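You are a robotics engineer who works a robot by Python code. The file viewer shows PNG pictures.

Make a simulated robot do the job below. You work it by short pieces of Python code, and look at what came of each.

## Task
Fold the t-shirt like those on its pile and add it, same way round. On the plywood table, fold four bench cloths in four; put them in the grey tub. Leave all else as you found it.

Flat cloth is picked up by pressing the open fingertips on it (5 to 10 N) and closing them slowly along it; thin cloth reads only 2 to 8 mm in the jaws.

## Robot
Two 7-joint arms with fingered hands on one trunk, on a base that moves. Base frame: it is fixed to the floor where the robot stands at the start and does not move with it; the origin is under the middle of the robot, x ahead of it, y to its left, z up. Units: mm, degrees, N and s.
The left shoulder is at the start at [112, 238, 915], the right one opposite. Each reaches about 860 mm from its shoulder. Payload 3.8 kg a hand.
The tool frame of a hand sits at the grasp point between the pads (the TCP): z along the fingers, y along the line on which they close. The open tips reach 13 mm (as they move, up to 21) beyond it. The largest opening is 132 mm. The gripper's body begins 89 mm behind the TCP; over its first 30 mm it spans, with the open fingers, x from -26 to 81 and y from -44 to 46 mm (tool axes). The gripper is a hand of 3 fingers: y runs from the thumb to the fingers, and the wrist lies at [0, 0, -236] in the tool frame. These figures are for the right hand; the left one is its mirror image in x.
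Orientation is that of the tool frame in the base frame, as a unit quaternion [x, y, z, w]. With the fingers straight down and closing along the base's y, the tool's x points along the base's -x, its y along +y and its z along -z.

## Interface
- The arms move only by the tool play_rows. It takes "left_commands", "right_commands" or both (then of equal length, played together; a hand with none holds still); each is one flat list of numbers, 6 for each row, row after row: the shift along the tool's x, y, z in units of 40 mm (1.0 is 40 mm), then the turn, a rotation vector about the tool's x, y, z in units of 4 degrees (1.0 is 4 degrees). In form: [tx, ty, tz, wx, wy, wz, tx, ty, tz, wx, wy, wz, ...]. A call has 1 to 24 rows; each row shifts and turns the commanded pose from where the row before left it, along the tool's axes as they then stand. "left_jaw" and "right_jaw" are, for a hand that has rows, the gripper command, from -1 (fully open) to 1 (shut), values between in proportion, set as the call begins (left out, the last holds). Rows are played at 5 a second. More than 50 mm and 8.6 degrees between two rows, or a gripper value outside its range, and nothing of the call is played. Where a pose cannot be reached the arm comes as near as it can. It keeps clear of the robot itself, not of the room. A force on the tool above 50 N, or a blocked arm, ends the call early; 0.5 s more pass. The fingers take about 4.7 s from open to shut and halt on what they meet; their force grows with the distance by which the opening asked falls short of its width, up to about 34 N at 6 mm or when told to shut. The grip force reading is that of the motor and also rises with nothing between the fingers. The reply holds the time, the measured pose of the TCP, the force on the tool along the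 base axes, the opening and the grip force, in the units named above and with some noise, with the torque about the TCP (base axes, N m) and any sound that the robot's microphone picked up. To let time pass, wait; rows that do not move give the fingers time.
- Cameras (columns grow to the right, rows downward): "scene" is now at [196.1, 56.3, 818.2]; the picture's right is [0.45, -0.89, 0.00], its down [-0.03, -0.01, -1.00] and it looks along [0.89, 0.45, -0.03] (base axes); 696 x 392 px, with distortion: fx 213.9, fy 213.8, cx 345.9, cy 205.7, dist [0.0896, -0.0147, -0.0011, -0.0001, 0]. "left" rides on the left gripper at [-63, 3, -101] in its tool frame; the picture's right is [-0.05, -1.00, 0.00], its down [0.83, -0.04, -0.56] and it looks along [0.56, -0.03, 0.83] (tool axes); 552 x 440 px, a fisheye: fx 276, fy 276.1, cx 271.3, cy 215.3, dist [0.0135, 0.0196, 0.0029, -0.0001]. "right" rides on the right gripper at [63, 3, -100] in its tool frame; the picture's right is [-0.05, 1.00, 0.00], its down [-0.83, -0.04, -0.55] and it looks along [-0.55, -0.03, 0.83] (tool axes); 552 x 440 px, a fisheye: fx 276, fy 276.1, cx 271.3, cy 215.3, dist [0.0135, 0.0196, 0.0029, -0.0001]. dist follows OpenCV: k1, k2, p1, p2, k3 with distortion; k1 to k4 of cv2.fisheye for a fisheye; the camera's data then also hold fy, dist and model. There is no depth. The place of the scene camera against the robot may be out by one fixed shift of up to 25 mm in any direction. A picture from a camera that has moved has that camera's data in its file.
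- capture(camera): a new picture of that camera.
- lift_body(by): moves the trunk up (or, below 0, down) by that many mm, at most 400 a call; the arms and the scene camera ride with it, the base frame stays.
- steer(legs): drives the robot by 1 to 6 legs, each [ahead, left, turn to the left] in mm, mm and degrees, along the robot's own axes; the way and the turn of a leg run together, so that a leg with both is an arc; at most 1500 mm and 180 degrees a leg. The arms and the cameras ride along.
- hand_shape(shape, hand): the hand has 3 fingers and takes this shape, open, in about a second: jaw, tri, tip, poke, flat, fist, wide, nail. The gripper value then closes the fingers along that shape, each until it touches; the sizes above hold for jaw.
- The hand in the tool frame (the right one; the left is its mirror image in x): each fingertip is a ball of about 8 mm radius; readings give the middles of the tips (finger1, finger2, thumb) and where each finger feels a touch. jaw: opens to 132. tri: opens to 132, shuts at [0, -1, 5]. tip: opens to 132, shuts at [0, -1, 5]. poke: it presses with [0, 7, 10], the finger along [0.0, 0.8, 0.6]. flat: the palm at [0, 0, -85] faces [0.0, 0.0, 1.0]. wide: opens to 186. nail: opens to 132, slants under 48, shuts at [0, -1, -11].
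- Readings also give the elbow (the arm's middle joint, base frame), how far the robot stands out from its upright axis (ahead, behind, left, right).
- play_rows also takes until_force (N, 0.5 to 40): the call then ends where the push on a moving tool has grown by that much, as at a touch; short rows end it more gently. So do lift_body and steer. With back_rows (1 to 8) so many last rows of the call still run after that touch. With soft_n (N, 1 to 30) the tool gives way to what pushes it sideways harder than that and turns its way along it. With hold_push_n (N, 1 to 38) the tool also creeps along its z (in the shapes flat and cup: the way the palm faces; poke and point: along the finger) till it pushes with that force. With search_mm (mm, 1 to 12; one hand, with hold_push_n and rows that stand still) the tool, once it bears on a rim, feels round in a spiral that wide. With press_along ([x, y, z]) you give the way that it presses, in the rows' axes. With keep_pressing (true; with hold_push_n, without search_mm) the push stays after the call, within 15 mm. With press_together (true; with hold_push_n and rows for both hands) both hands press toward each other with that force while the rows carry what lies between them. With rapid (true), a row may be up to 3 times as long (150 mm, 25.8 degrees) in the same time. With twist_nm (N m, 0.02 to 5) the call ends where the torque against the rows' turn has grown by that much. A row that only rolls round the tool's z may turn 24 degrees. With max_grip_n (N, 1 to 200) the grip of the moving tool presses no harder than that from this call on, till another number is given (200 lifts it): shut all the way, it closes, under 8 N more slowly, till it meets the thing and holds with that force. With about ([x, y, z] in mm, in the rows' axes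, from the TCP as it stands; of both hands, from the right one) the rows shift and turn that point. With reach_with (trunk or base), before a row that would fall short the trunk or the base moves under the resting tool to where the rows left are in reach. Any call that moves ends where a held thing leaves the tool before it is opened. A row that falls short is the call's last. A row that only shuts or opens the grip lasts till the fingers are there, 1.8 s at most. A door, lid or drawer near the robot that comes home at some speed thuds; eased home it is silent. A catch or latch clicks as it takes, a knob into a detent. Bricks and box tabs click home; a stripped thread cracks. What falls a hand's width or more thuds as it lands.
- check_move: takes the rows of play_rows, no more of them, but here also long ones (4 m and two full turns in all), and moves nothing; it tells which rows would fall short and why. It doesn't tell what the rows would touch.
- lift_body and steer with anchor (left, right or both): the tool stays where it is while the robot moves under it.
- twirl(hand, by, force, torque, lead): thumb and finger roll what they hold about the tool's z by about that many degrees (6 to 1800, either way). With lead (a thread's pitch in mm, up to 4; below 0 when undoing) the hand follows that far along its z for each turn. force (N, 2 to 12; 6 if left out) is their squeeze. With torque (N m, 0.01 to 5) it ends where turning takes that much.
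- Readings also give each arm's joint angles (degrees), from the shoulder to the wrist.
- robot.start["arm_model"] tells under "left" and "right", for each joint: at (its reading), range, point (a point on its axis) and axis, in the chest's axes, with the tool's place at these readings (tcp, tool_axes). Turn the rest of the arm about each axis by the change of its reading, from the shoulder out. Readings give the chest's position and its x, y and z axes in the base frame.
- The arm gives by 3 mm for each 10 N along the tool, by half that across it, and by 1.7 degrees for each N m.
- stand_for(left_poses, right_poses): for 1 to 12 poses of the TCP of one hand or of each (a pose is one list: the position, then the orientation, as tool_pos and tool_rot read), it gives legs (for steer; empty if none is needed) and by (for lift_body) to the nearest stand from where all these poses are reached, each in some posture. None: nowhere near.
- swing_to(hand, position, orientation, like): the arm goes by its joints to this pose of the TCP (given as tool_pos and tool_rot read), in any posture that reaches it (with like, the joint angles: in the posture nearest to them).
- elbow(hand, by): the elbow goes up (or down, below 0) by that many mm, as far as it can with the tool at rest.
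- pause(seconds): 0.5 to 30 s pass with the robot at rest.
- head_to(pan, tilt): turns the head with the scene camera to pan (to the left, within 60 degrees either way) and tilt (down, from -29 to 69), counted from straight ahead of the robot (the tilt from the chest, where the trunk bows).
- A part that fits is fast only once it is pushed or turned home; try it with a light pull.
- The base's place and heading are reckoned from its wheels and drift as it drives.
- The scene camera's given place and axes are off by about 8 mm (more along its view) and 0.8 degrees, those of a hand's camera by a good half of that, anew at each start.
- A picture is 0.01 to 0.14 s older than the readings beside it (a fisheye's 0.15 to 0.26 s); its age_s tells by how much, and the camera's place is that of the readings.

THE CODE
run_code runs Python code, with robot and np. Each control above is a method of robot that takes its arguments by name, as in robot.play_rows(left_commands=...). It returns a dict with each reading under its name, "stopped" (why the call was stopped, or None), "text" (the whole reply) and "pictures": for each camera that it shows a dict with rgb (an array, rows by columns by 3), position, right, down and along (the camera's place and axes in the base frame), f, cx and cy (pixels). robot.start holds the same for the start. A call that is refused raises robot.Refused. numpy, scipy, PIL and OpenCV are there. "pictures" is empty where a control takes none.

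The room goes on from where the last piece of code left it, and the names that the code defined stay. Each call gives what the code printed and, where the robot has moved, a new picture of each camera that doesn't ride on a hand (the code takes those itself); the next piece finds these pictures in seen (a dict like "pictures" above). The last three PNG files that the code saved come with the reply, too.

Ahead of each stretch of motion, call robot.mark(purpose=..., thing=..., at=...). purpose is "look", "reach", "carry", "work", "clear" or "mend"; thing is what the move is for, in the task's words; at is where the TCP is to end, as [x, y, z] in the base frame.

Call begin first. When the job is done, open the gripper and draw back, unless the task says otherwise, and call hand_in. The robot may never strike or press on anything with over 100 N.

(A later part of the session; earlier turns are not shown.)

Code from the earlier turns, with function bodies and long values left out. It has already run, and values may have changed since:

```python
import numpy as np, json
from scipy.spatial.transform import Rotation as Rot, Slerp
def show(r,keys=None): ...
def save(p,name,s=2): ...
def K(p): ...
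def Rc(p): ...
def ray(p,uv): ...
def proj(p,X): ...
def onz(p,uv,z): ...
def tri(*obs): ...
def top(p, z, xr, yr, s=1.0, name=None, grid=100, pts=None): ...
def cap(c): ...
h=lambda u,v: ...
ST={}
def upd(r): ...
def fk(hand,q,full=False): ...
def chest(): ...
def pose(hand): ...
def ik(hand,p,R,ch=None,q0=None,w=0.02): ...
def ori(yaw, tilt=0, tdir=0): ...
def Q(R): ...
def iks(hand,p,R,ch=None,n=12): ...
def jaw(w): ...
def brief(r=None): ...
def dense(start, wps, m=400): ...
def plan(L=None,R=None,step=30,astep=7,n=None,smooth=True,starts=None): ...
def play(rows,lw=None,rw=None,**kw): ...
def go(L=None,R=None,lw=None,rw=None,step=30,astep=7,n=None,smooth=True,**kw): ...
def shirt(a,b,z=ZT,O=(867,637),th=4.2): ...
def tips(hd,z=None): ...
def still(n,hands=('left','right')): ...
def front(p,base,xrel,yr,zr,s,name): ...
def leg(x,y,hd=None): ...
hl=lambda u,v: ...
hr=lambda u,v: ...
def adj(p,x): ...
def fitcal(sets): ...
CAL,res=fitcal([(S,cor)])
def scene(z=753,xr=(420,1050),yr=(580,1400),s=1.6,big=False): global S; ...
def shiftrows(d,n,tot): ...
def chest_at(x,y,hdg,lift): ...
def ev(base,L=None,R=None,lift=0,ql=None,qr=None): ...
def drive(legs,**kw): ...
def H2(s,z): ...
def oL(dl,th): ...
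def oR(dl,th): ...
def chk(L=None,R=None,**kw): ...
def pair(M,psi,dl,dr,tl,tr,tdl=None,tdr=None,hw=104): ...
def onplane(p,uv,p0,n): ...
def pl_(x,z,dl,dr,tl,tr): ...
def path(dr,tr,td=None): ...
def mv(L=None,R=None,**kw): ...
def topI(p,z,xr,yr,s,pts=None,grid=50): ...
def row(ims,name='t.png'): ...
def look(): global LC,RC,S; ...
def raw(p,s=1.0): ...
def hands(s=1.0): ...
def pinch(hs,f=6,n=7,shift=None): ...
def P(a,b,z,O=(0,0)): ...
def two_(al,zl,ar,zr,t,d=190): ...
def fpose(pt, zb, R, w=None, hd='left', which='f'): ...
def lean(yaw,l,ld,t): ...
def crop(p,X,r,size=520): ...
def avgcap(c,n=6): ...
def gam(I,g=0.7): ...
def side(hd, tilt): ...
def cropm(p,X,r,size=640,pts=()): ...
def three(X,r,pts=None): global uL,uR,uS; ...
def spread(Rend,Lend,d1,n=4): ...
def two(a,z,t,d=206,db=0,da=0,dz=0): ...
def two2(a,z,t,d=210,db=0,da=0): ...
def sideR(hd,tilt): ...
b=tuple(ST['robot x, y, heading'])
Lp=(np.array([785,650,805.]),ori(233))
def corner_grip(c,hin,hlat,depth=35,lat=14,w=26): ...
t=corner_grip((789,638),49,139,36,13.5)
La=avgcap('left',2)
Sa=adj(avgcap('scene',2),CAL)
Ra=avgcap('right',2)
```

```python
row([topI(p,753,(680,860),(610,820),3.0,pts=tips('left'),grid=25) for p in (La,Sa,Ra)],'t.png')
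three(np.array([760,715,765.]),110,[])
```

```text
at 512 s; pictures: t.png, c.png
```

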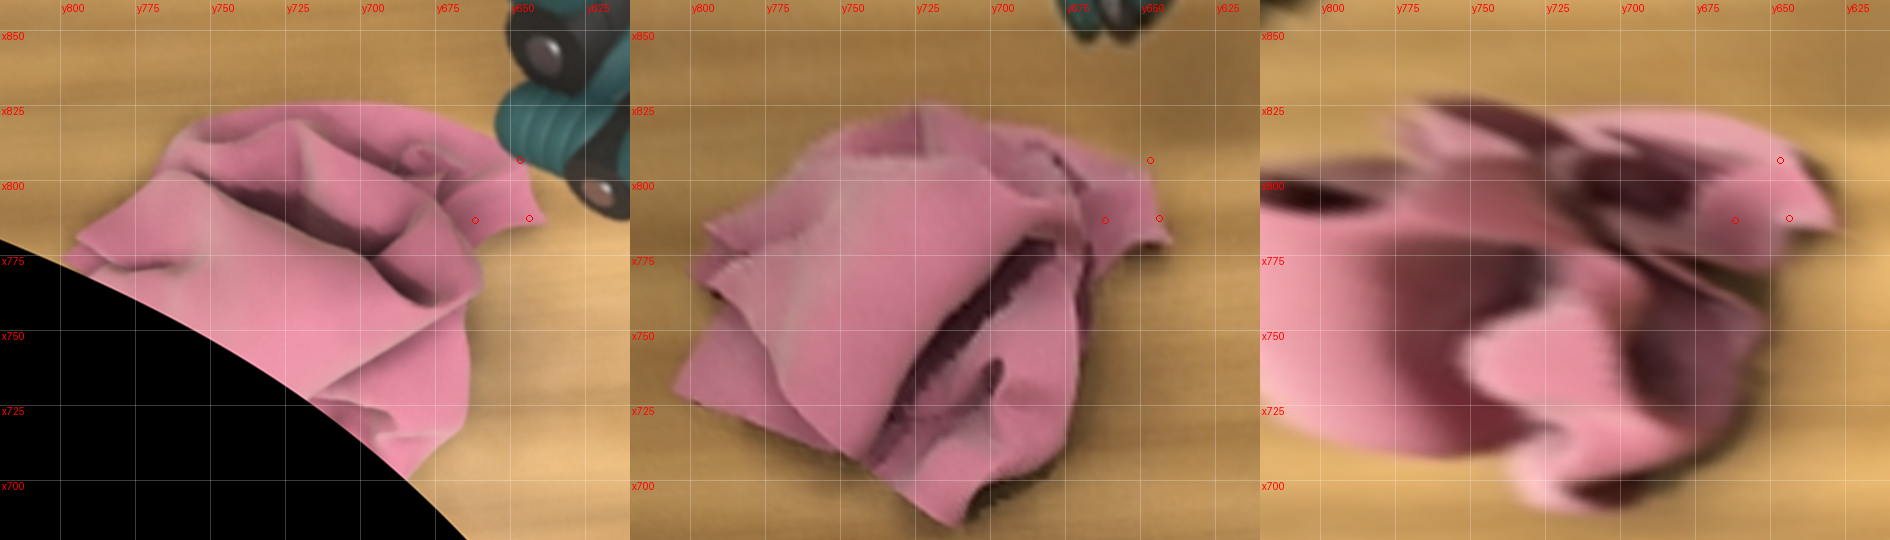

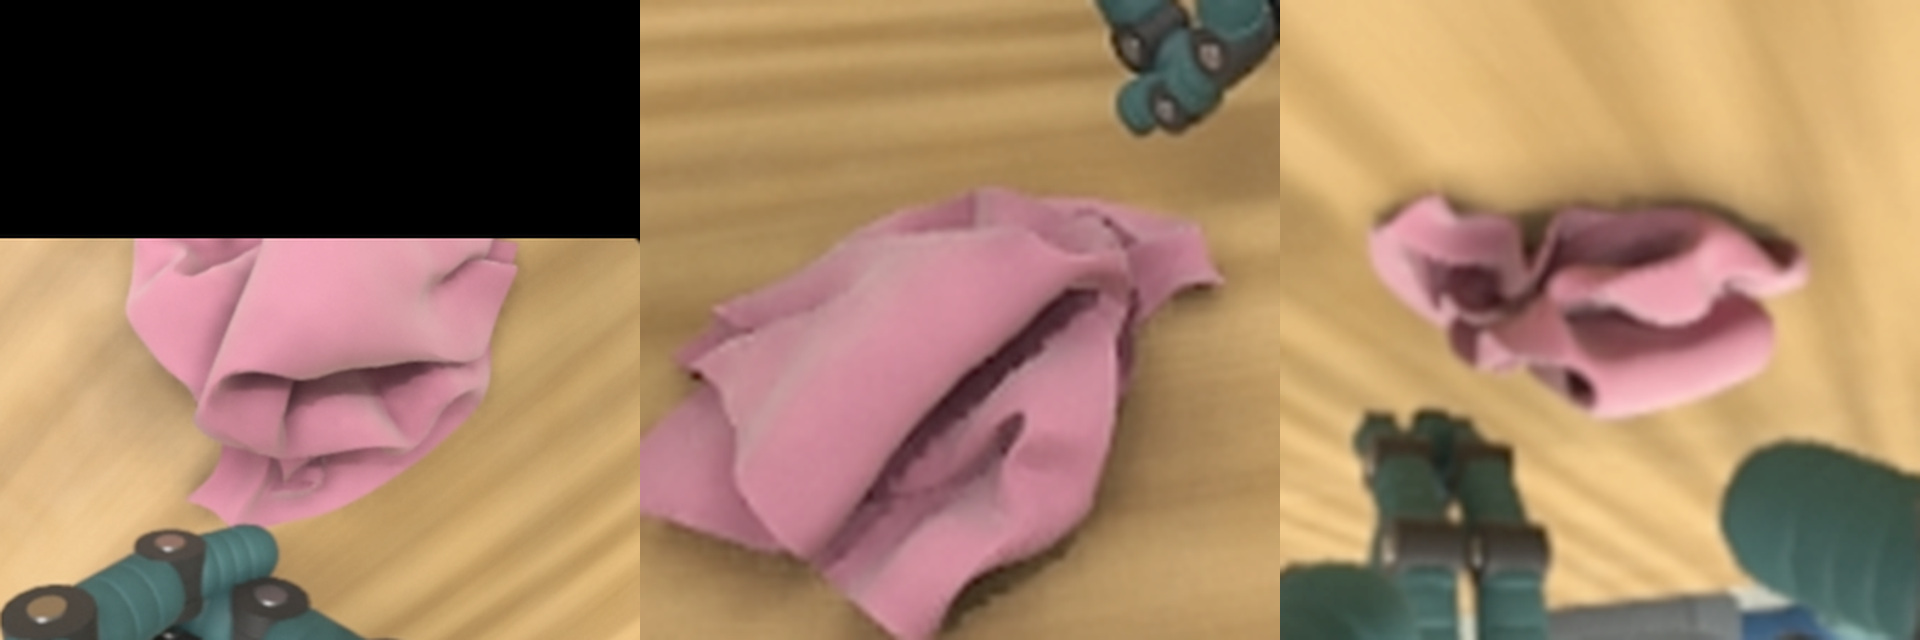

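```python
robot.mark(purpose='mend',thing='pink bench cloth: take it by its near hem to hang it out',at=[706,703,764])
mv(L=[((750,675,835),ori(208)),((708,702,810),ori(186)),((706,703,770),ori(186))],lw=40,step=22)
pinch(('left',),f=7,n=8)
print(ST['left_fingertips'])
mv(L=[((712,703,830),ori(186)),((740,700,950),ori(184,8,4)),((760,700,1050),ori(184,15,4))],step=28)
r=upd(robot.pause(seconds=0.6))
La=avgcap('left',2); Sa=adj(avgcap('scene',2),CAL); Ra=avgcap('right',2); three(np.array([760,700,900.]),170,[])
```

```text
9 rows: every row is in reach
t 514.7 stopped None base [264.0, 632.9, 3.7] trunk [-482.0, 0.0]
  left [705.9, 703.0, 770.3] F [0.5, 0.6, 0.7] w 39.5 g 0.1 q [78, 30, -85, 83, -103, 72, 73]
  right [696.1, 450.7, 910.9] F [-1.9, 0.1, -0.3] w 29.4 g 0.0 q [42, 84, -54, 113, 123, -34, -150]
  left_touch [[-16.4, 20.1, 14.1], [7.1, 19.3, 15.4], None]
  right_touch [[11.8, 20.1, 13.7], None, None]
touch [('left', 764.5, 5.3)]
t 519.7 stopped None base [264.0, 632.9, 3.7] trunk [-482.0, 0.0]
  left [706.0, 702.8, 763.2] F [0.3, 1.0, 7.2] w 1.3 g 34.1 q [77, 29, -86, 82, -104, 72, 73]
  right [695.4, 450.7, 910.9] F [-1.8, 0.0, -0.3] w 29.4 g 0.0 q [42, 84, -54, 113, 124, -34, -150]
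  left_touch [[-16.4, 20.1, 14.1], [7.1, 19.3, 15.4], None]
  right_touch [[11.8, 20.1, 13.7], None, None]
[[-12.0, 0.5, 2.7], [11.3, -0.4, 4.0], [0.0, -10.8, 1.9]]
11 rows: every row is in reach
t 522.4 stopped None base [264.0, 632.9, 3.7] trunk [-482.0, 0.0]
  left [761.4, 701.1, 1046.8] F [0.5, 0.6, 0.1] w 1.3 g 34.0 q [100, 40, -72, 93, -94, 89, 74]
  right [695.7, 450.6, 910.6] F [-1.8, -0.1, -0.4] w 29.4 g 0.0 q [42, 84, -54, 113, 124, -34, -150]
  left_touch [[-16.4, 20.1, 14.1], [7.1, 19.3, 15.4], None]
  right_touch [[11.8, 20.1, 13.7], None, None]
at 526 s; pictures: scene, c.png
```

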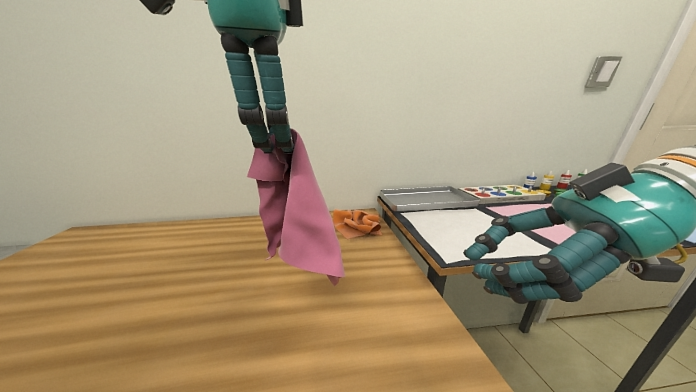

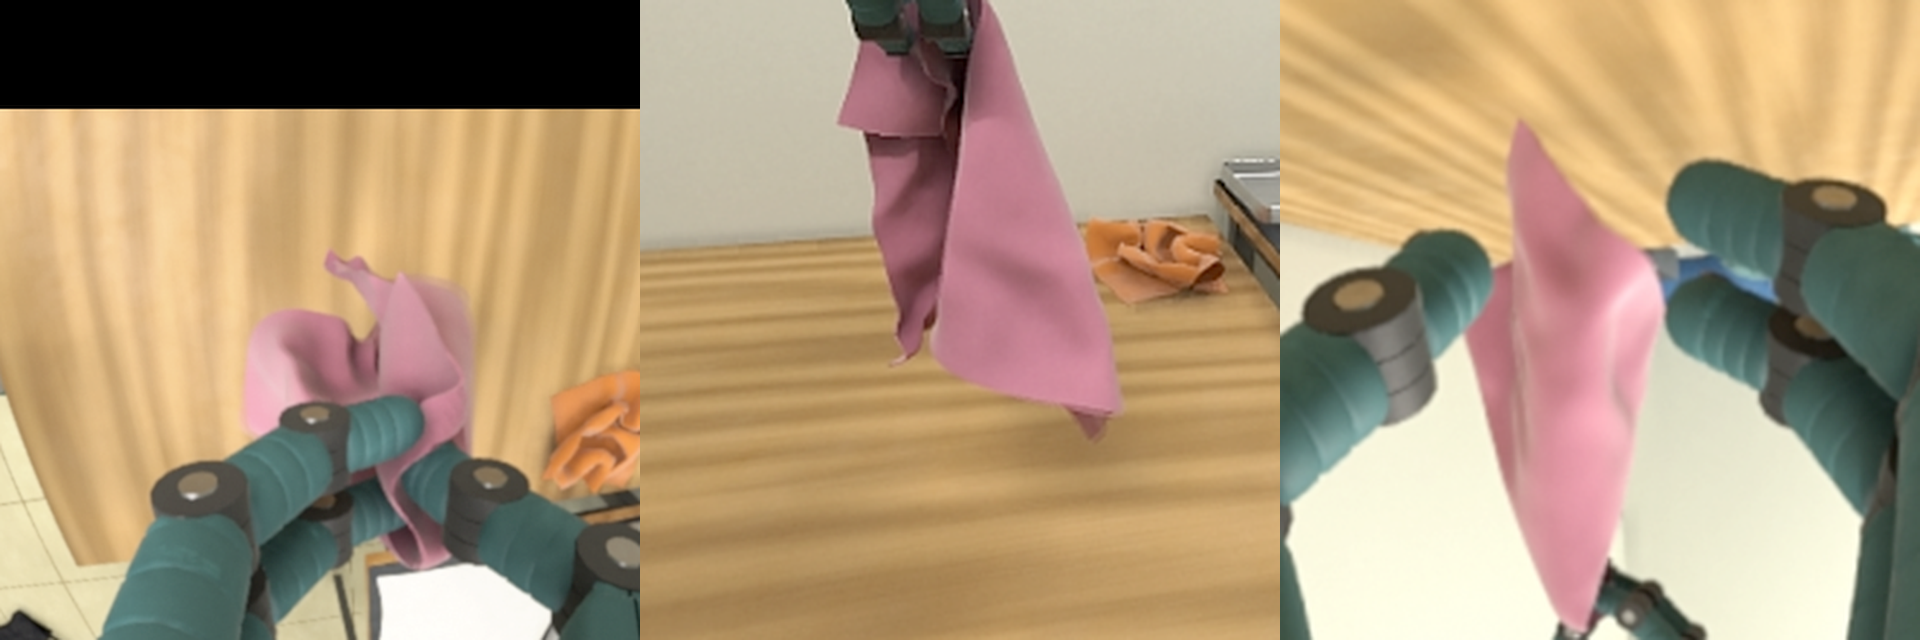

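```python
print('low right',tri(uS(1098,440),uR(1521,118)))
print('fold right',tri(uS(1122,412),uR(1560,170)))
print('left bottom',tri(uS(890,365),uL(330,250)))
print('flap',tri(uS(838,125),uL(275,315)),tri(uS(838,125),uL(400,273)))
print('front lobe',tri(uS(935,350),uR(1660,280)))
La=avgcap('left',4); Sa=adj(avgcap('scene',6),CAL); Ra=avgcap('right',4)
row([raw(La,1.5),cropm(Sa,(770,700,930),150,660)[0]],'h.png')
three(np.array([780,650,810.]),60,[])
```

```text
low right (array([777. , 633.2, 806.1]), [array([-0. , -0.3]), array([ 0.3, -0.3])])
fold right (array([755.7, 620.3, 840.1]), [array([0.1, 1.2]), array([-0.9,  1.3])])
left bottom (array([763.4, 736.7, 875.7]), [array([ 1.7, -0.7]), array([-0.9, -2.4])])
flap (array([ 732. ,  730.6, 1009.2]), [array([ 1.5, -0.5]), array([-1.2, -3. ])]) (array([ 768.9,  743.7, 1000.3]), [array([ 1.8, -0.6]), array([-1.4, -4. ])])
front lobe (array([735.8, 710.2, 887.7]), [array([-0.2,  8.2]), array([-4. ,  6.8])])
at 528 s; pictures: h.png, c.png
```

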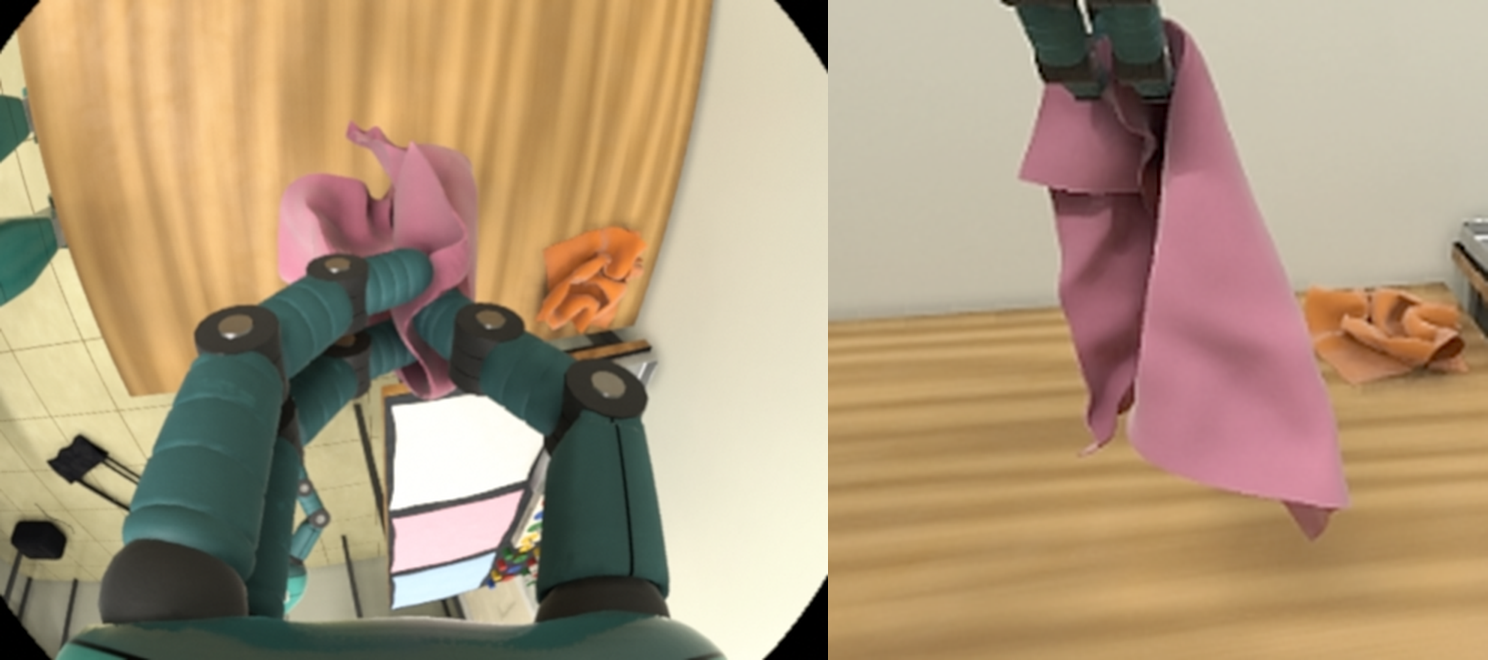

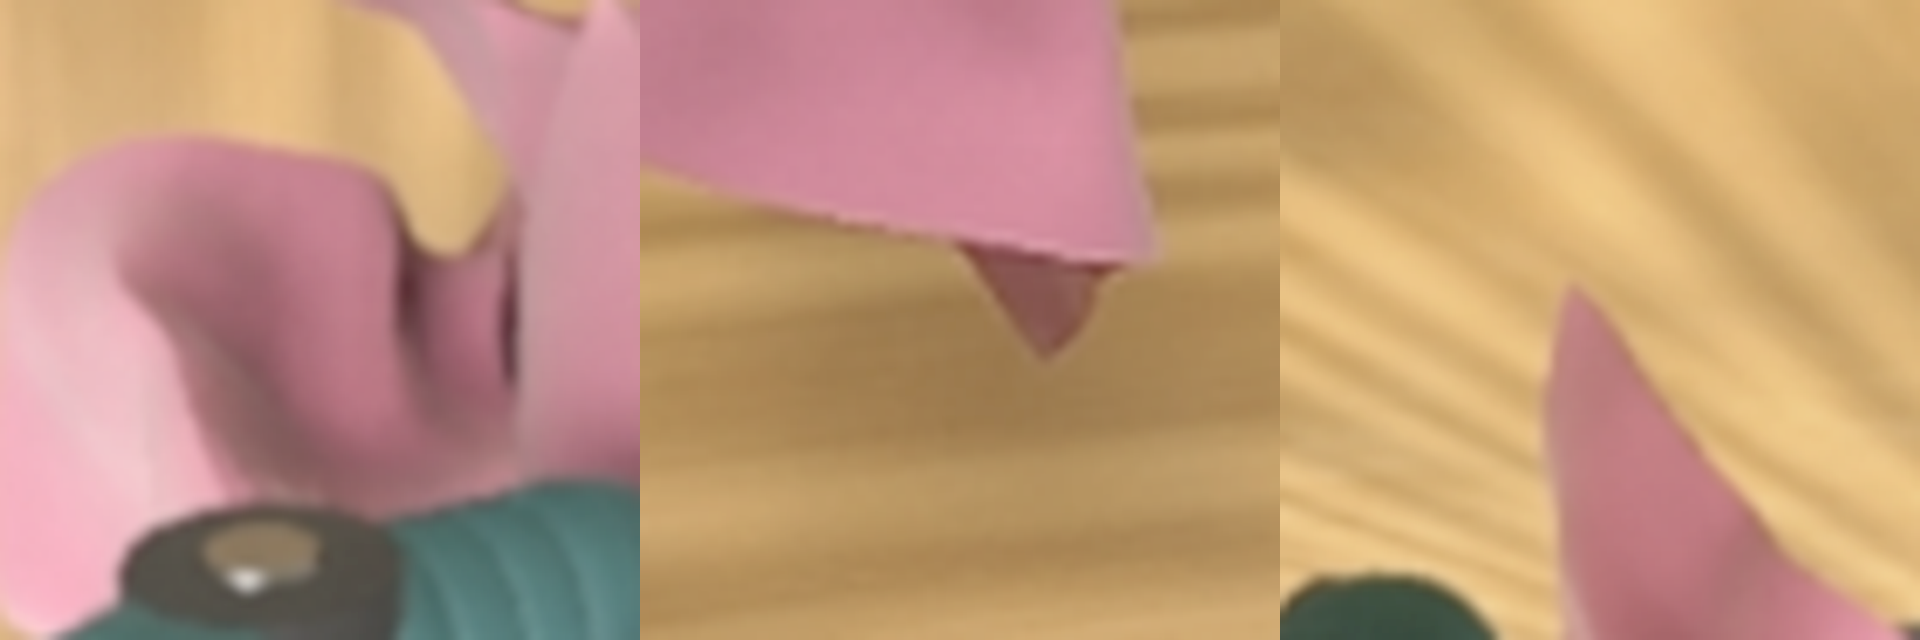

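```python
print('front',tri(uS(1158,257),uR(1575,283)))
print('rear',tri(uS(1047,362),uR(1575,283)))
print(Ra['position'],Sa['position'])
row([cropm(Ra,(770,660,900),130,900)[0]],'c.png')
```

```text
front (array([776.6, 616.3, 818.5]), [array([0.4, 3.8]), array([-3. ,  4.3])])
rear (array([779.8, 636.3, 804.4]), [array([-0.1, -1. ]), array([ 0.8, -1.1])])
[662.  337.8 926.6] [ 484.86193014  639.5924738  1070.10375727]
at 528 s; pictures: c.png
```

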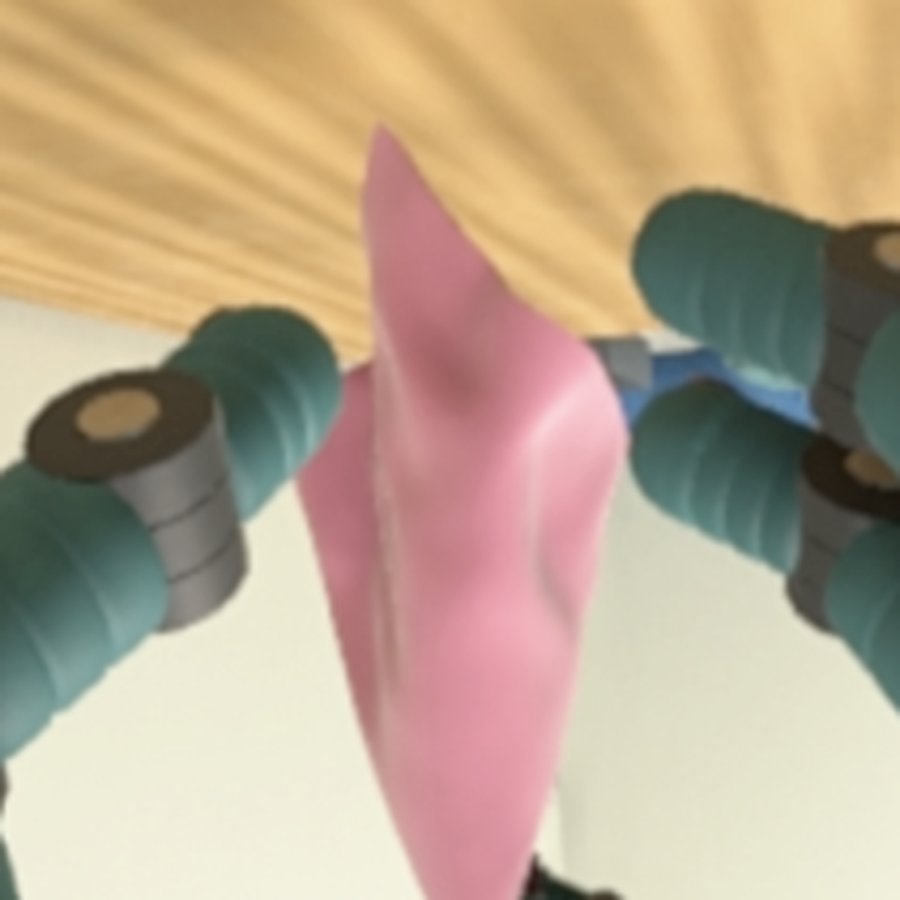

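```python
off=np.array([763.4,736.7,875.7])-pose('left')[0]
G=np.array([785,680,1050.]); rot=84
c=G+Rot.from_euler('z',rot,degrees=True).apply(off); print(c)
Rr=sideR(62,62); pre=c-105*Rr[:,2]+np.array([0,0,-12]); print(pre)
robot.mark(purpose='reach',thing='pink bench cloth, a hanging corner',at=c.round().tolist())
mv(L=[(G,ori(184+rot,15,40))],R=[(pre,Rr)],rw=30,step=25,astep=6)
robot.pause(seconds=0.8)
La=avgcap('left',2); Sa=adj(avgcap('scene',3),CAL); Ra=avgcap('right',2); three(c,100,[c])
```

```text
[749.50572088 685.74161562 879.        ]
[705.98124832 603.88398819 916.29451409]
14 rows: every row is in reach
t 531.4 stopped None base [264.0, 632.9, 3.7] trunk [-482.0, 0.0]
  left [785.1, 679.8, 1050.1] F [0.3, 0.5, 0.2] w 1.1 g 34.1 q [104, 28, -74, 76, -95, 96, 153]
  right [705.7, 603.6, 915.9] F [-1.9, 0.0, -0.6] w 29.4 g 0.2 q [43, 63, -56, 122, 49, -24, -74]
  left_touch [[-16.4, 20.1, 14.1], [7.1, 19.3, 15.4], None]
  right_touch [[11.8, 20.1, 13.7], None, None]
at 533 s; pictures: scene, c.png
```

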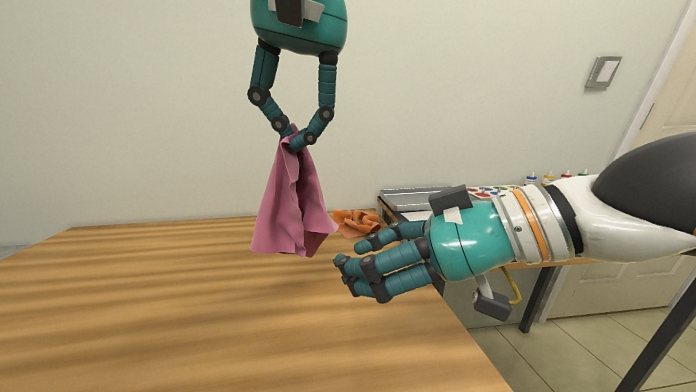

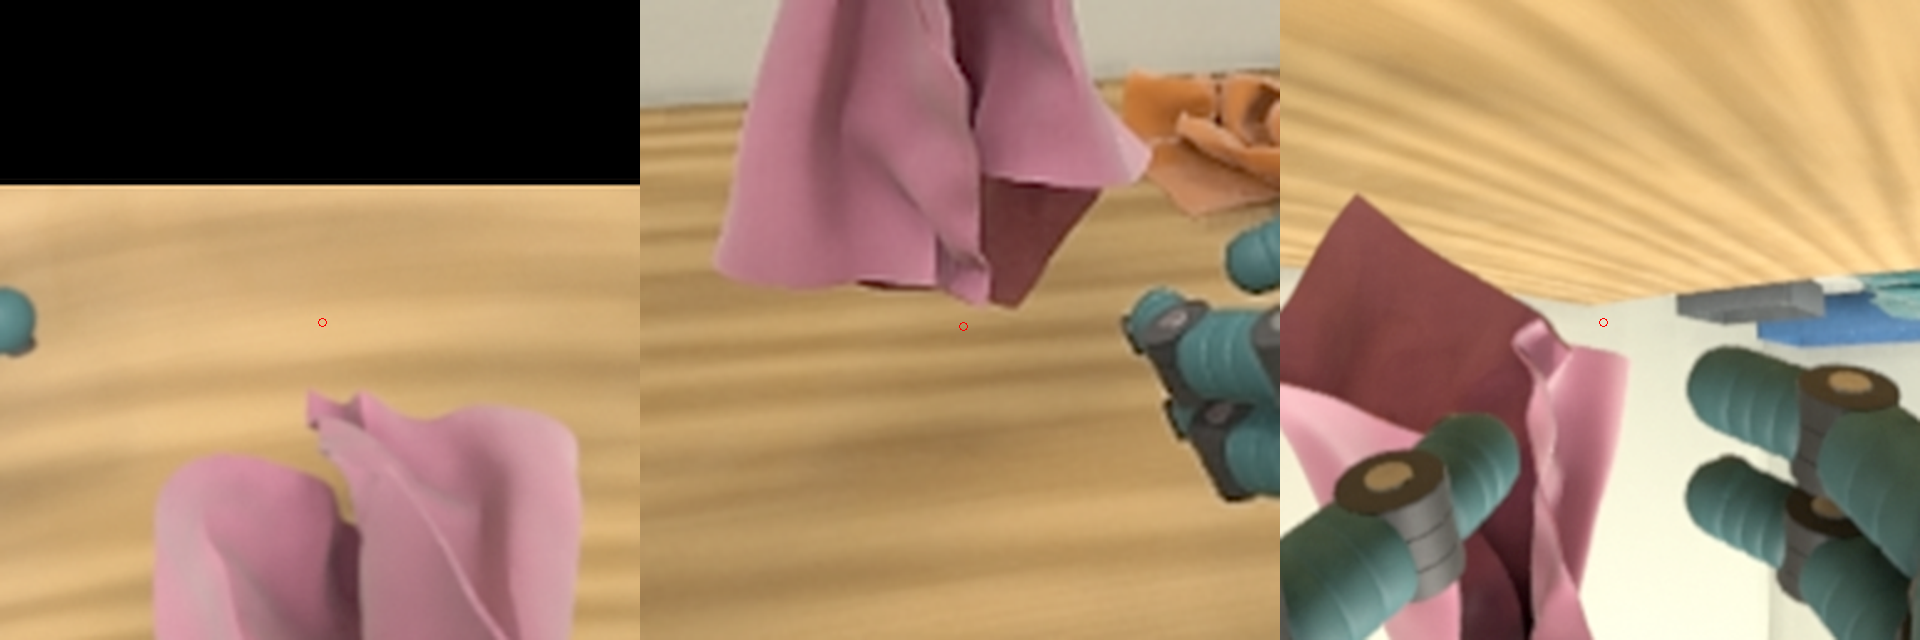

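```python
tip,e=tri(uL(311,390),uS(990,303),uR(1515,340)); print(tip,e)
print('SR',tri(uS(990,303),uR(1515,340)))
print('hem',tri(uS(978,200),uR(1540,450)), tri(uS(968,130),uR(1540,510)))
print('bottom',tri(uS(937,283),uR(1572,350)),tri(uS(937,283),uL(362,395)))
print('lobe',tri(uS(720,268),uR(1628,358)),tri(uS(720,268),uL(570,430)))
print('other lobe',tri(uS(985,175),uL(335,500)))
p,R=pose('right'); print(R.T@(tip-p))
```

```text
[772.4 680.  877.5] [array([-2.4,  1.7]), array([ 0.4, -3.7]), array([ 6.6, -6.4])]
SR (array([773.1, 678.6, 877.5]), [array([ 1.3, -4.1]), array([ 4.9, -6.4])])
hem (array([768.2, 679.7, 914.7]), [array([ 1.1, -2.6]), array([ 3. , -4.3])]) (array([771.9, 681.8, 935.1]), [array([ 0.9, -1.9]), array([ 2.1, -3.1])])
bottom (array([766. , 695.1, 884.7]), [array([ 0.2, -0.8]), array([ 0.8, -1.2])]) (array([772.6, 697.2, 878.9]), [array([-0.3,  0. ]), array([-0.4,  0.1])])
lobe (array([780.5, 763.3, 883.6]), [array([ 0. , -0.1]), array([ 0.1, -0.1])]) (array([782.4, 764.4, 882.3]), [array([-0.2, -0. ]), array([-0.2,  0. ])])
other lobe (array([798.1, 685. , 902.7]), [array([-1.2,  0. ]), array([-2.2,  0.3])])
[-13.16746023 -23.51466651 105.04326942]
at 533 s; pictures: none, as the robot has not moved
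```

```python
pp=np.array([770,699,901.]); Rr=sideR(72,78); T=pp-5*Rr[:,2]
mv(R=[(T-75*Rr[:,2]+np.array([-8,0,0]),sideR(68,72)),(T-36*Rr[:,2],Rr)],rw=26,step=18,astep=5)
La=avgcap('left',2); Sa=adj(avgcap('scene',3),CAL); Ra=avgcap('right',2); three(pp,60,[pp,tip])
```

```text
5 rows: every row is in reach
t 534.1 stopped None base [264.0, 632.9, 3.7] trunk [-482.0, 0.0]
  left [785.2, 680.2, 1050.0] F [0.3, 1.0, 0.4] w 1.1 g 33.8 q [104, 29, -74, 76, -95, 97, 152]
  right [757.6, 661.1, 909.9] F [-2.6, 0.5, -0.5] w 25.9 g 0.1 q [69, 55, -92, 98, 58, 19, -77]
  left_touch [[-16.4, 20.1, 14.1], [7.1, 19.3, 15.4], None]
  right_touch [[11.8, 20.1, 13.7], None, None]
at 535 s; pictures: scene, c.png
```

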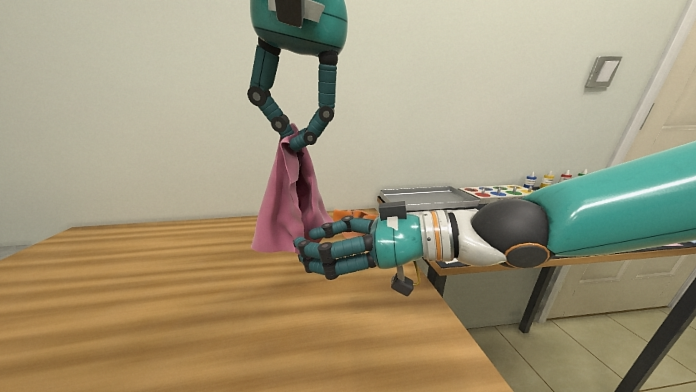

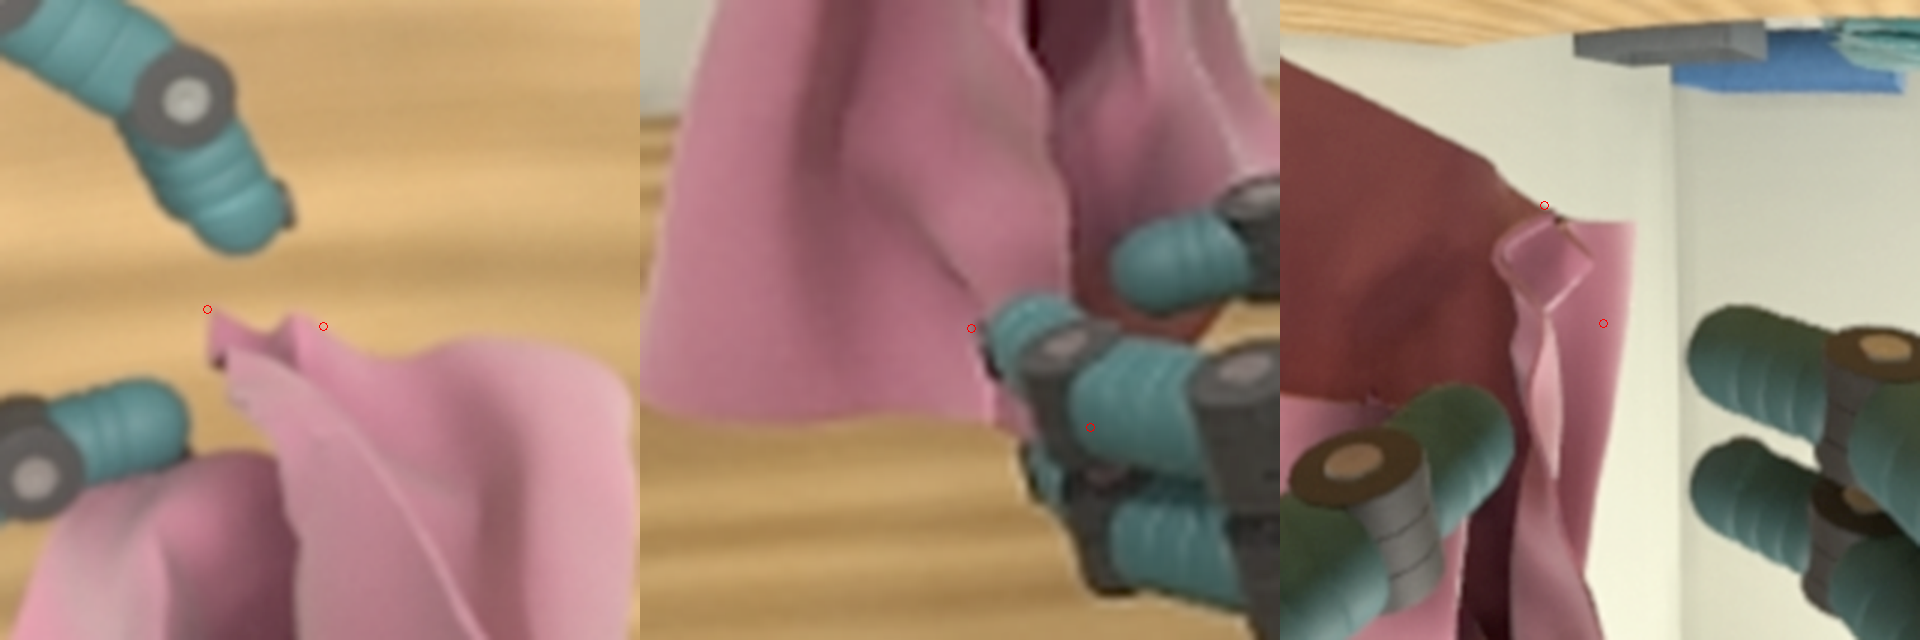

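```python
T2=T-4*Rr[:,1]+np.array([0,0,-1])
mv(R=[(T2,Rr)],step=12)
robot.mark(purpose='work',thing='pink bench cloth: grip the corner',at=T2.round().tolist())
play(still(6,('right',)),rw=0); brief(); print(ST['right_fingertips'])
La=avgcap('left',2); Sa=adj(avgcap('scene',2),CAL); Ra=avgcap('right',2); three(pp,60,[pp,tip])
```

```text
4 rows: every row is in reach
t 535.9 stopped None base [264.0, 632.9, 3.7] trunk [-482.0, 0.0]
  left [785.2, 680.1, 1049.8] F [0.3, 0.9, 0.4] w 1.1 g 33.6 q [104, 29, -74, 76, -95, 96, 152]
  right [772.1, 692.5, 900.3] F [-2.7, 0.9, -0.3] w 25.9 g 0.1 q [69, 49, -90, 92, 58, 17, -76]
  left_touch [[-16.4, 20.1, 14.1], [7.1, 19.3, 15.4], None]
  right_touch [[11.8, 20.1, 13.7], None, None]
t 539.0 stopped None base [264.0, 632.9, 3.7] trunk [-482.0, 0.0]
  left [785.2, 680.1, 1049.8] F [0.5, 0.7, 0.2] w 1.1 g 34.0 q [104, 29, -74, 76, -95, 96, 152]
  right [772.1, 692.7, 900.5] F [-2.8, 0.6, -0.6] w 0.0 g 34.2 q [69, 48, -90, 92, 58, 17, -76]
  left_touch [[-16.4, 20.1, 14.1], [7.1, 19.3, 15.4], None]
  right_touch [[11.8, 20.1, 13.7], None, None]
[[11.8, 3.2, 4.8], [-12.0, 3.2, 6.5], [0.5, -3.3, 3.6]]
at 540 s; pictures: scene, c.png
```

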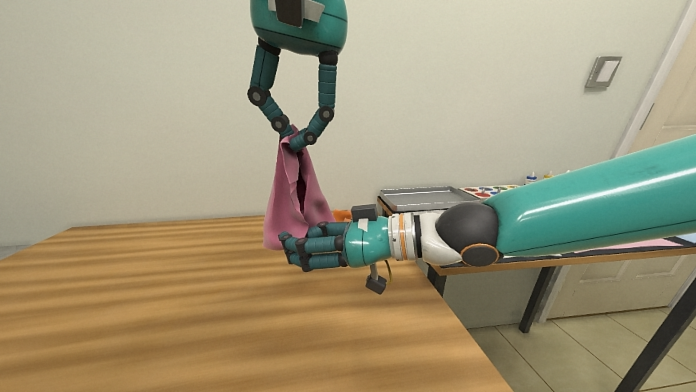

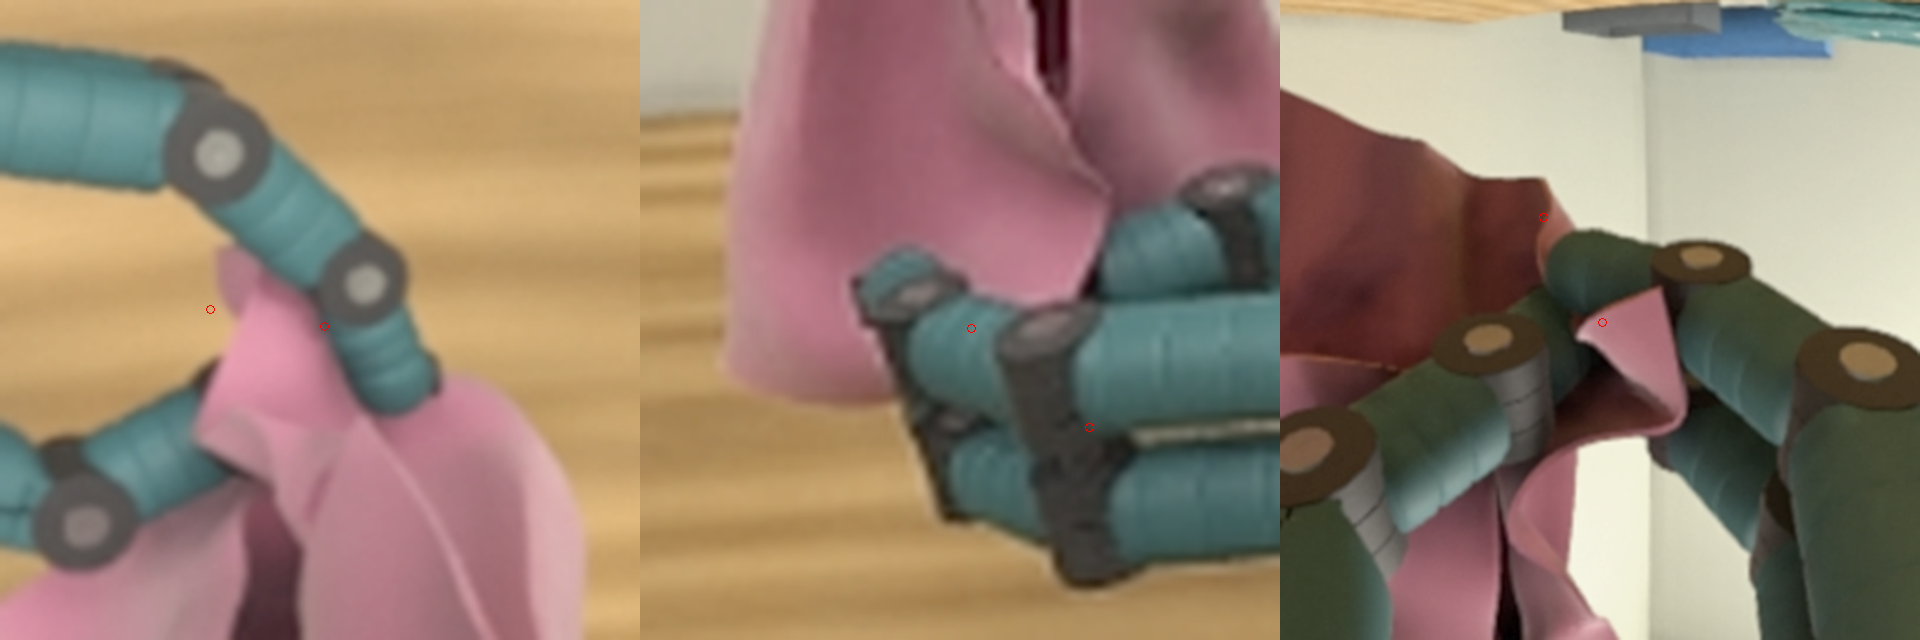

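```python
robot.mark(purpose='carry',thing='pink bench cloth: hang it from the corner',at=[760,630,1085])
play(shiftrows({'left':[0,15,10]},4,5),lw=34)
mv(L=[((780,770,1070),ori(250,15,0)),((740,860,1010),side(-45,25)),((700,880,930),side(-62,42))],
   R=[((772,680,930),sideR(74,66)),((768,650,1020),sideR(80,35)),((760,630,1085),ori(180,14,40))],step=26,astep=6)
robot.pause(seconds=0.8)
La=avgcap('left',2); Sa=adj(avgcap('scene',3),CAL); Ra=avgcap('right',2); three(np.array([760,640,900.]),170,[])
```

```text
14 rows: every row is in reach
t 545.6 stopped None base [264.0, 632.9, 3.7] trunk [-482.0, 0.0]
  left [700.5, 880.7, 929.9] F [0.3, 0.7, 0.5] w 33.8 g 0.1 q [52, 82, -55, 112, -73, 41, 54]
  right [759.0, 630.6, 1084.4] F [-0.7, -1.1, -0.2] w 0.0 g 33.7 q [152, 28, -147, 93, -12, 41, 34]
  left_touch [[-16.4, 20.1, 14.1], [7.1, 19.3, 15.4], None]
  right_touch [[11.8, 20.1, 13.7], None, None]
at 548 s; pictures: scene, c.png
```

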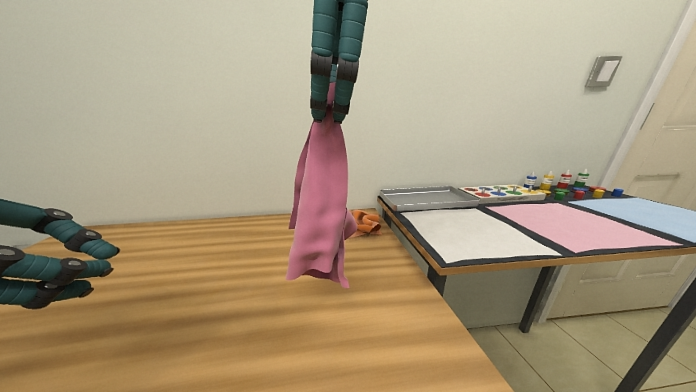

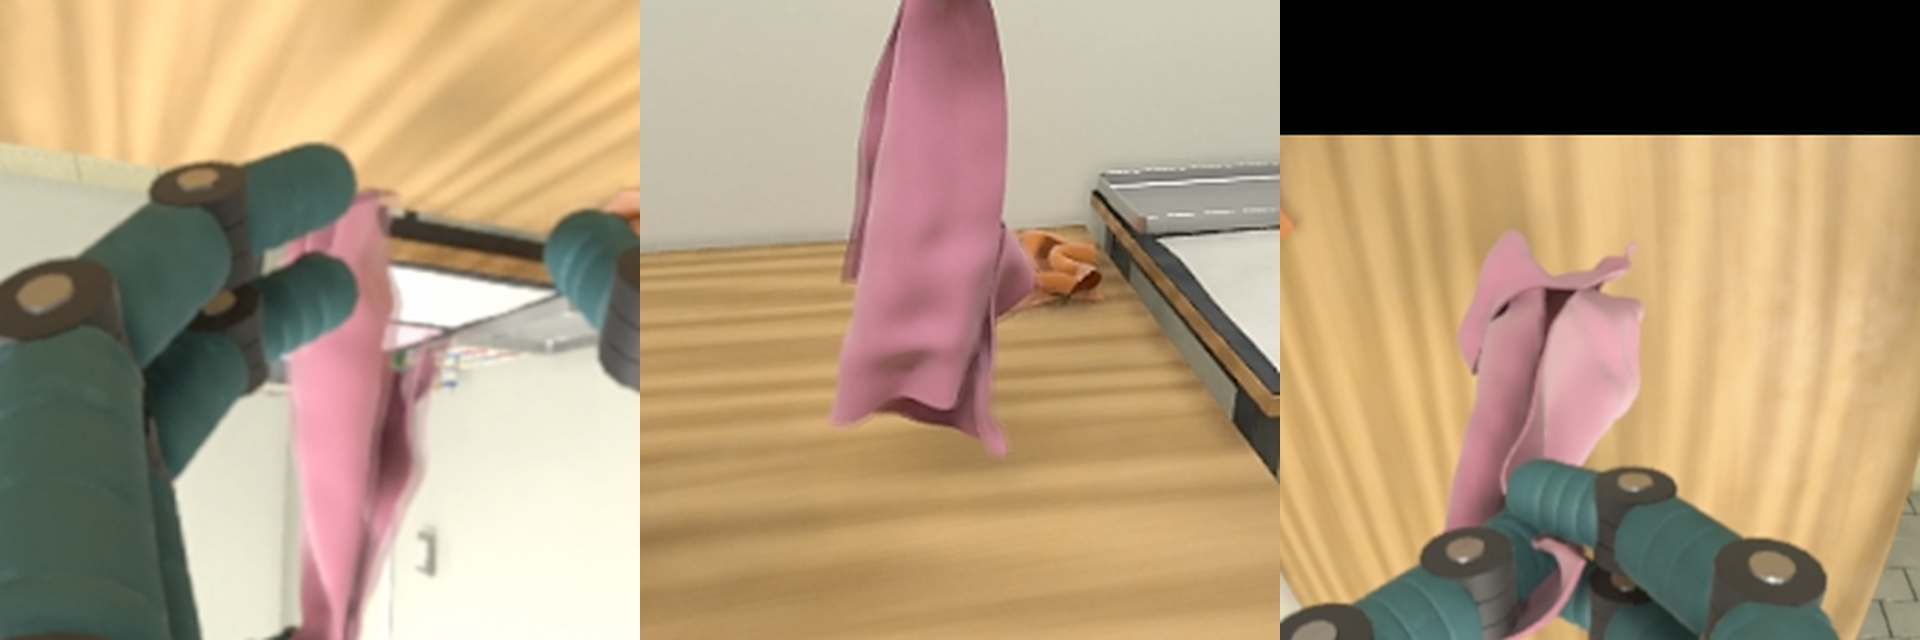

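```python
print('lowest',tri(uS(1005,455),uR(1633,243)),tri(uS(1005,455),uL(392,193)))
print('right bulge',tri(uS(1035,280),uR(1512,232)))
print('left flap',tri(uS(845,283),uL(432,350)))
print('front left',tri(uS(833,425),uL(290,250)))
La=avgcap('left',4); Sa=adj(avgcap('scene',5),CAL); Ra=avgcap('right',4); three(np.array([770,635,880.]),100,[])
row([raw(La,1.4),raw(Ra,1.4)],'h.png')
```

```text
lowest (array([747.2, 615.4, 823.4]), [array([2.2, 0.6]), array([-0.7,  2.7])]) (array([796.7, 615.6, 798.3]), [array([-0.4, -8.7]), array([-5.3, -7.7])])
right bulge (array([803.9, 594.7, 900.4]), [array([1.1, 0.3]), array([-0.4,  1.8])])
left flap (array([790.2, 704.2, 914.8]), [array([-0.2, -2.2]), array([-1.2, -2.8])])
front left (array([719.7, 700.4, 878.8]), [array([ 0.3, -2.8]), array([-1.7, -2.7])])
at 548 s; pictures: c.png, h.png
```

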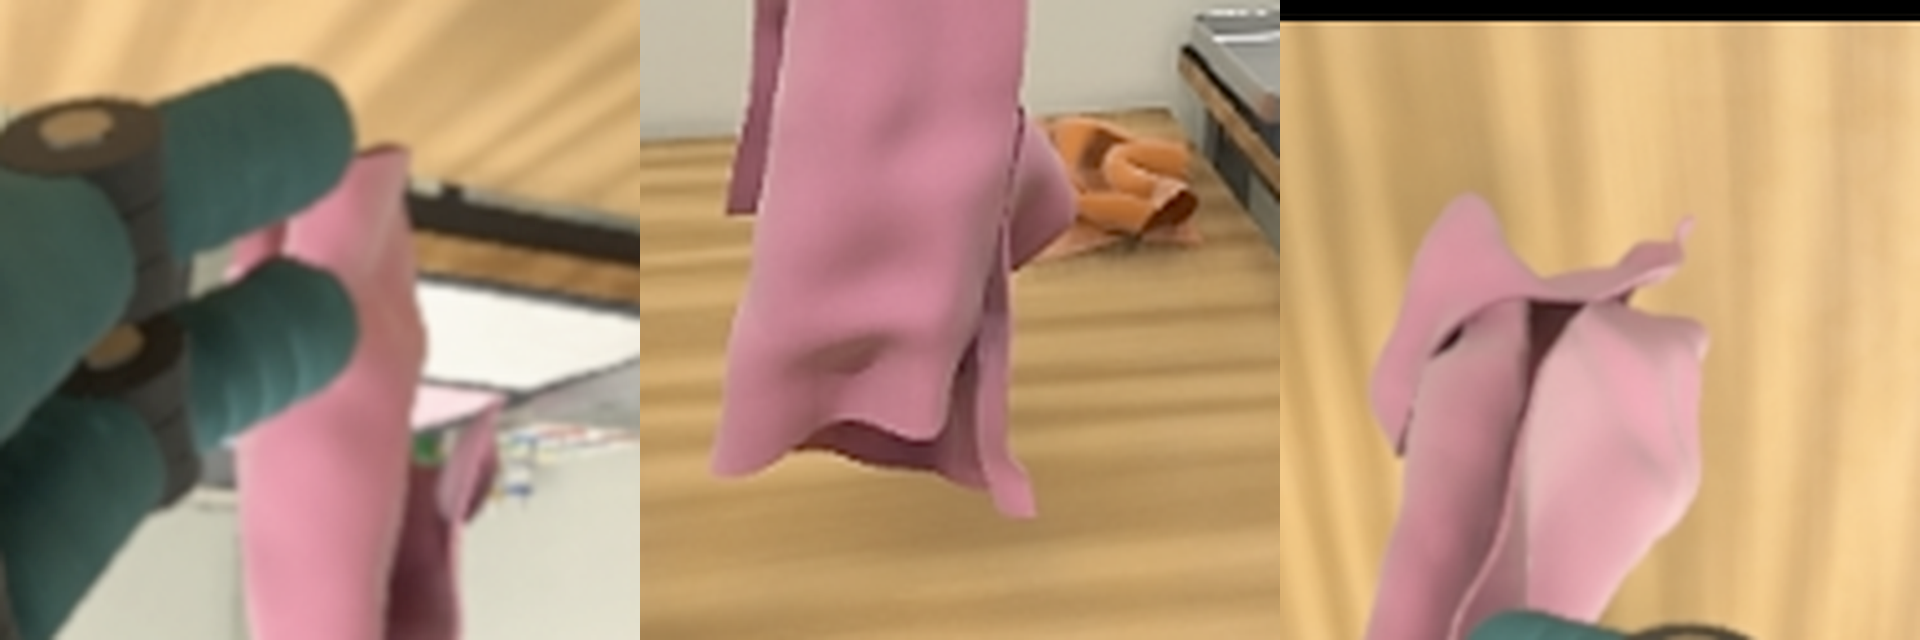

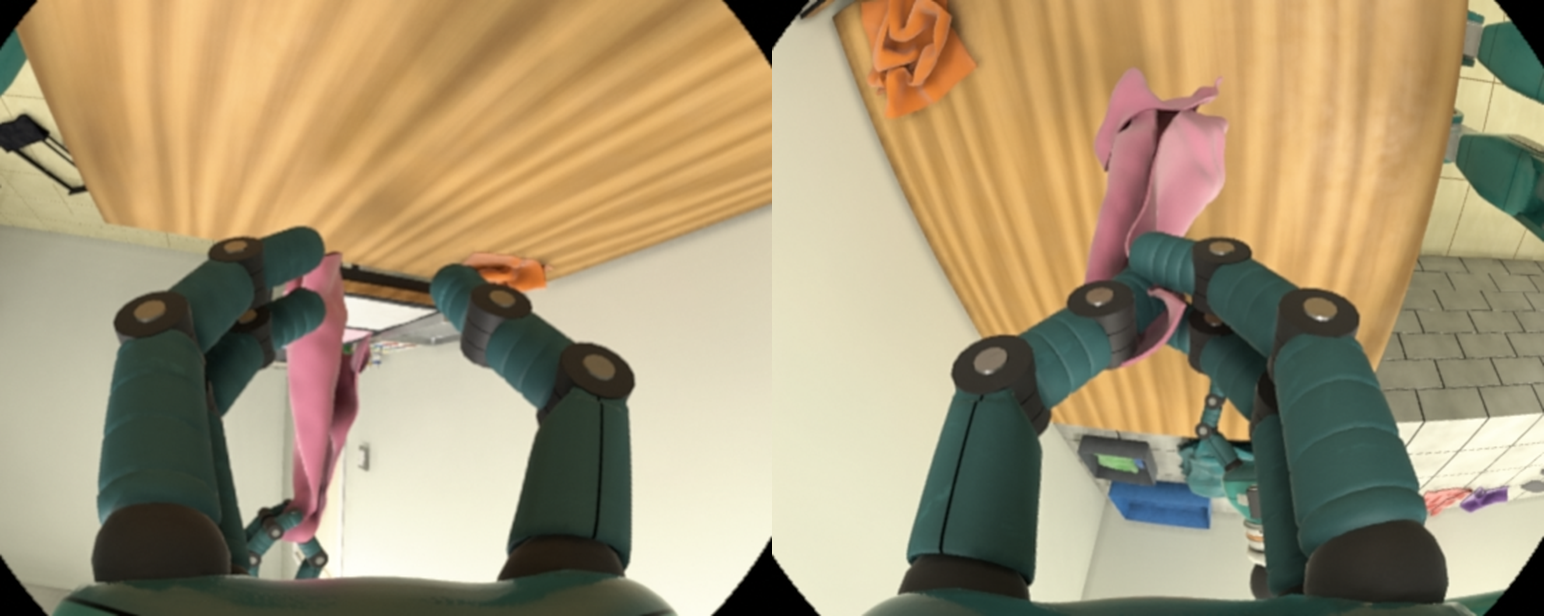

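```python
b=tuple(ST['robot x, y, heading']); O=(630,800); q=ST['right_joint angles']
for a,z,t in((0,1015,12),(45,962,7),(110,915,3),(175,850,0),(125,848,6),(26,778,20)):
    w=(P(a,-103,z,O),ori(184,t,4)); ev(b,R=w,qr=q); q=ik('right',w[0],w[1],None,q)[0].tolist()
W=[(P(a,-103,z,O),ori(184,t,4)) for a,z,t in((0,1015,12),(45,962,7),(110,915,3),(175,850,0),(125,848,6),(26,778,20))]
chk(R=W)
print(ST['right_elbow'])
```

```text
(264.0, 632.9, 3.7) 0:  r wrist[327, 40] [162, 9, -141, 107, -9, 29, 48] e0.0
(264.0, 632.9, 3.7) 0:  r wrist[393, 40] [147, 8, -142, 94, -13, 33, 46] e0.0
(264.0, 632.9, 3.7) 0:  r wrist[474, 41] [131, 6, -143, 73, -16, 44, 41] e0.0
(264.0, 632.9, 3.7) 0:  r wrist[552, 41] [109, -1, -145, 36, -17, 61, 33] e0.0
(264.0, 632.9, 3.7) 0:  r wrist[477, 41] [123, 1, -147, 68, -17, 37, 42] e0.0
(264.0, 632.9, 3.7) 0:  r wrist[322, 40] [117, 3, -132, 97, -108, 34, 129] e0.0
20 rows: every row is in reach
[497.9, 452.0, 1463.0]
at 548 s; pictures: scene
```

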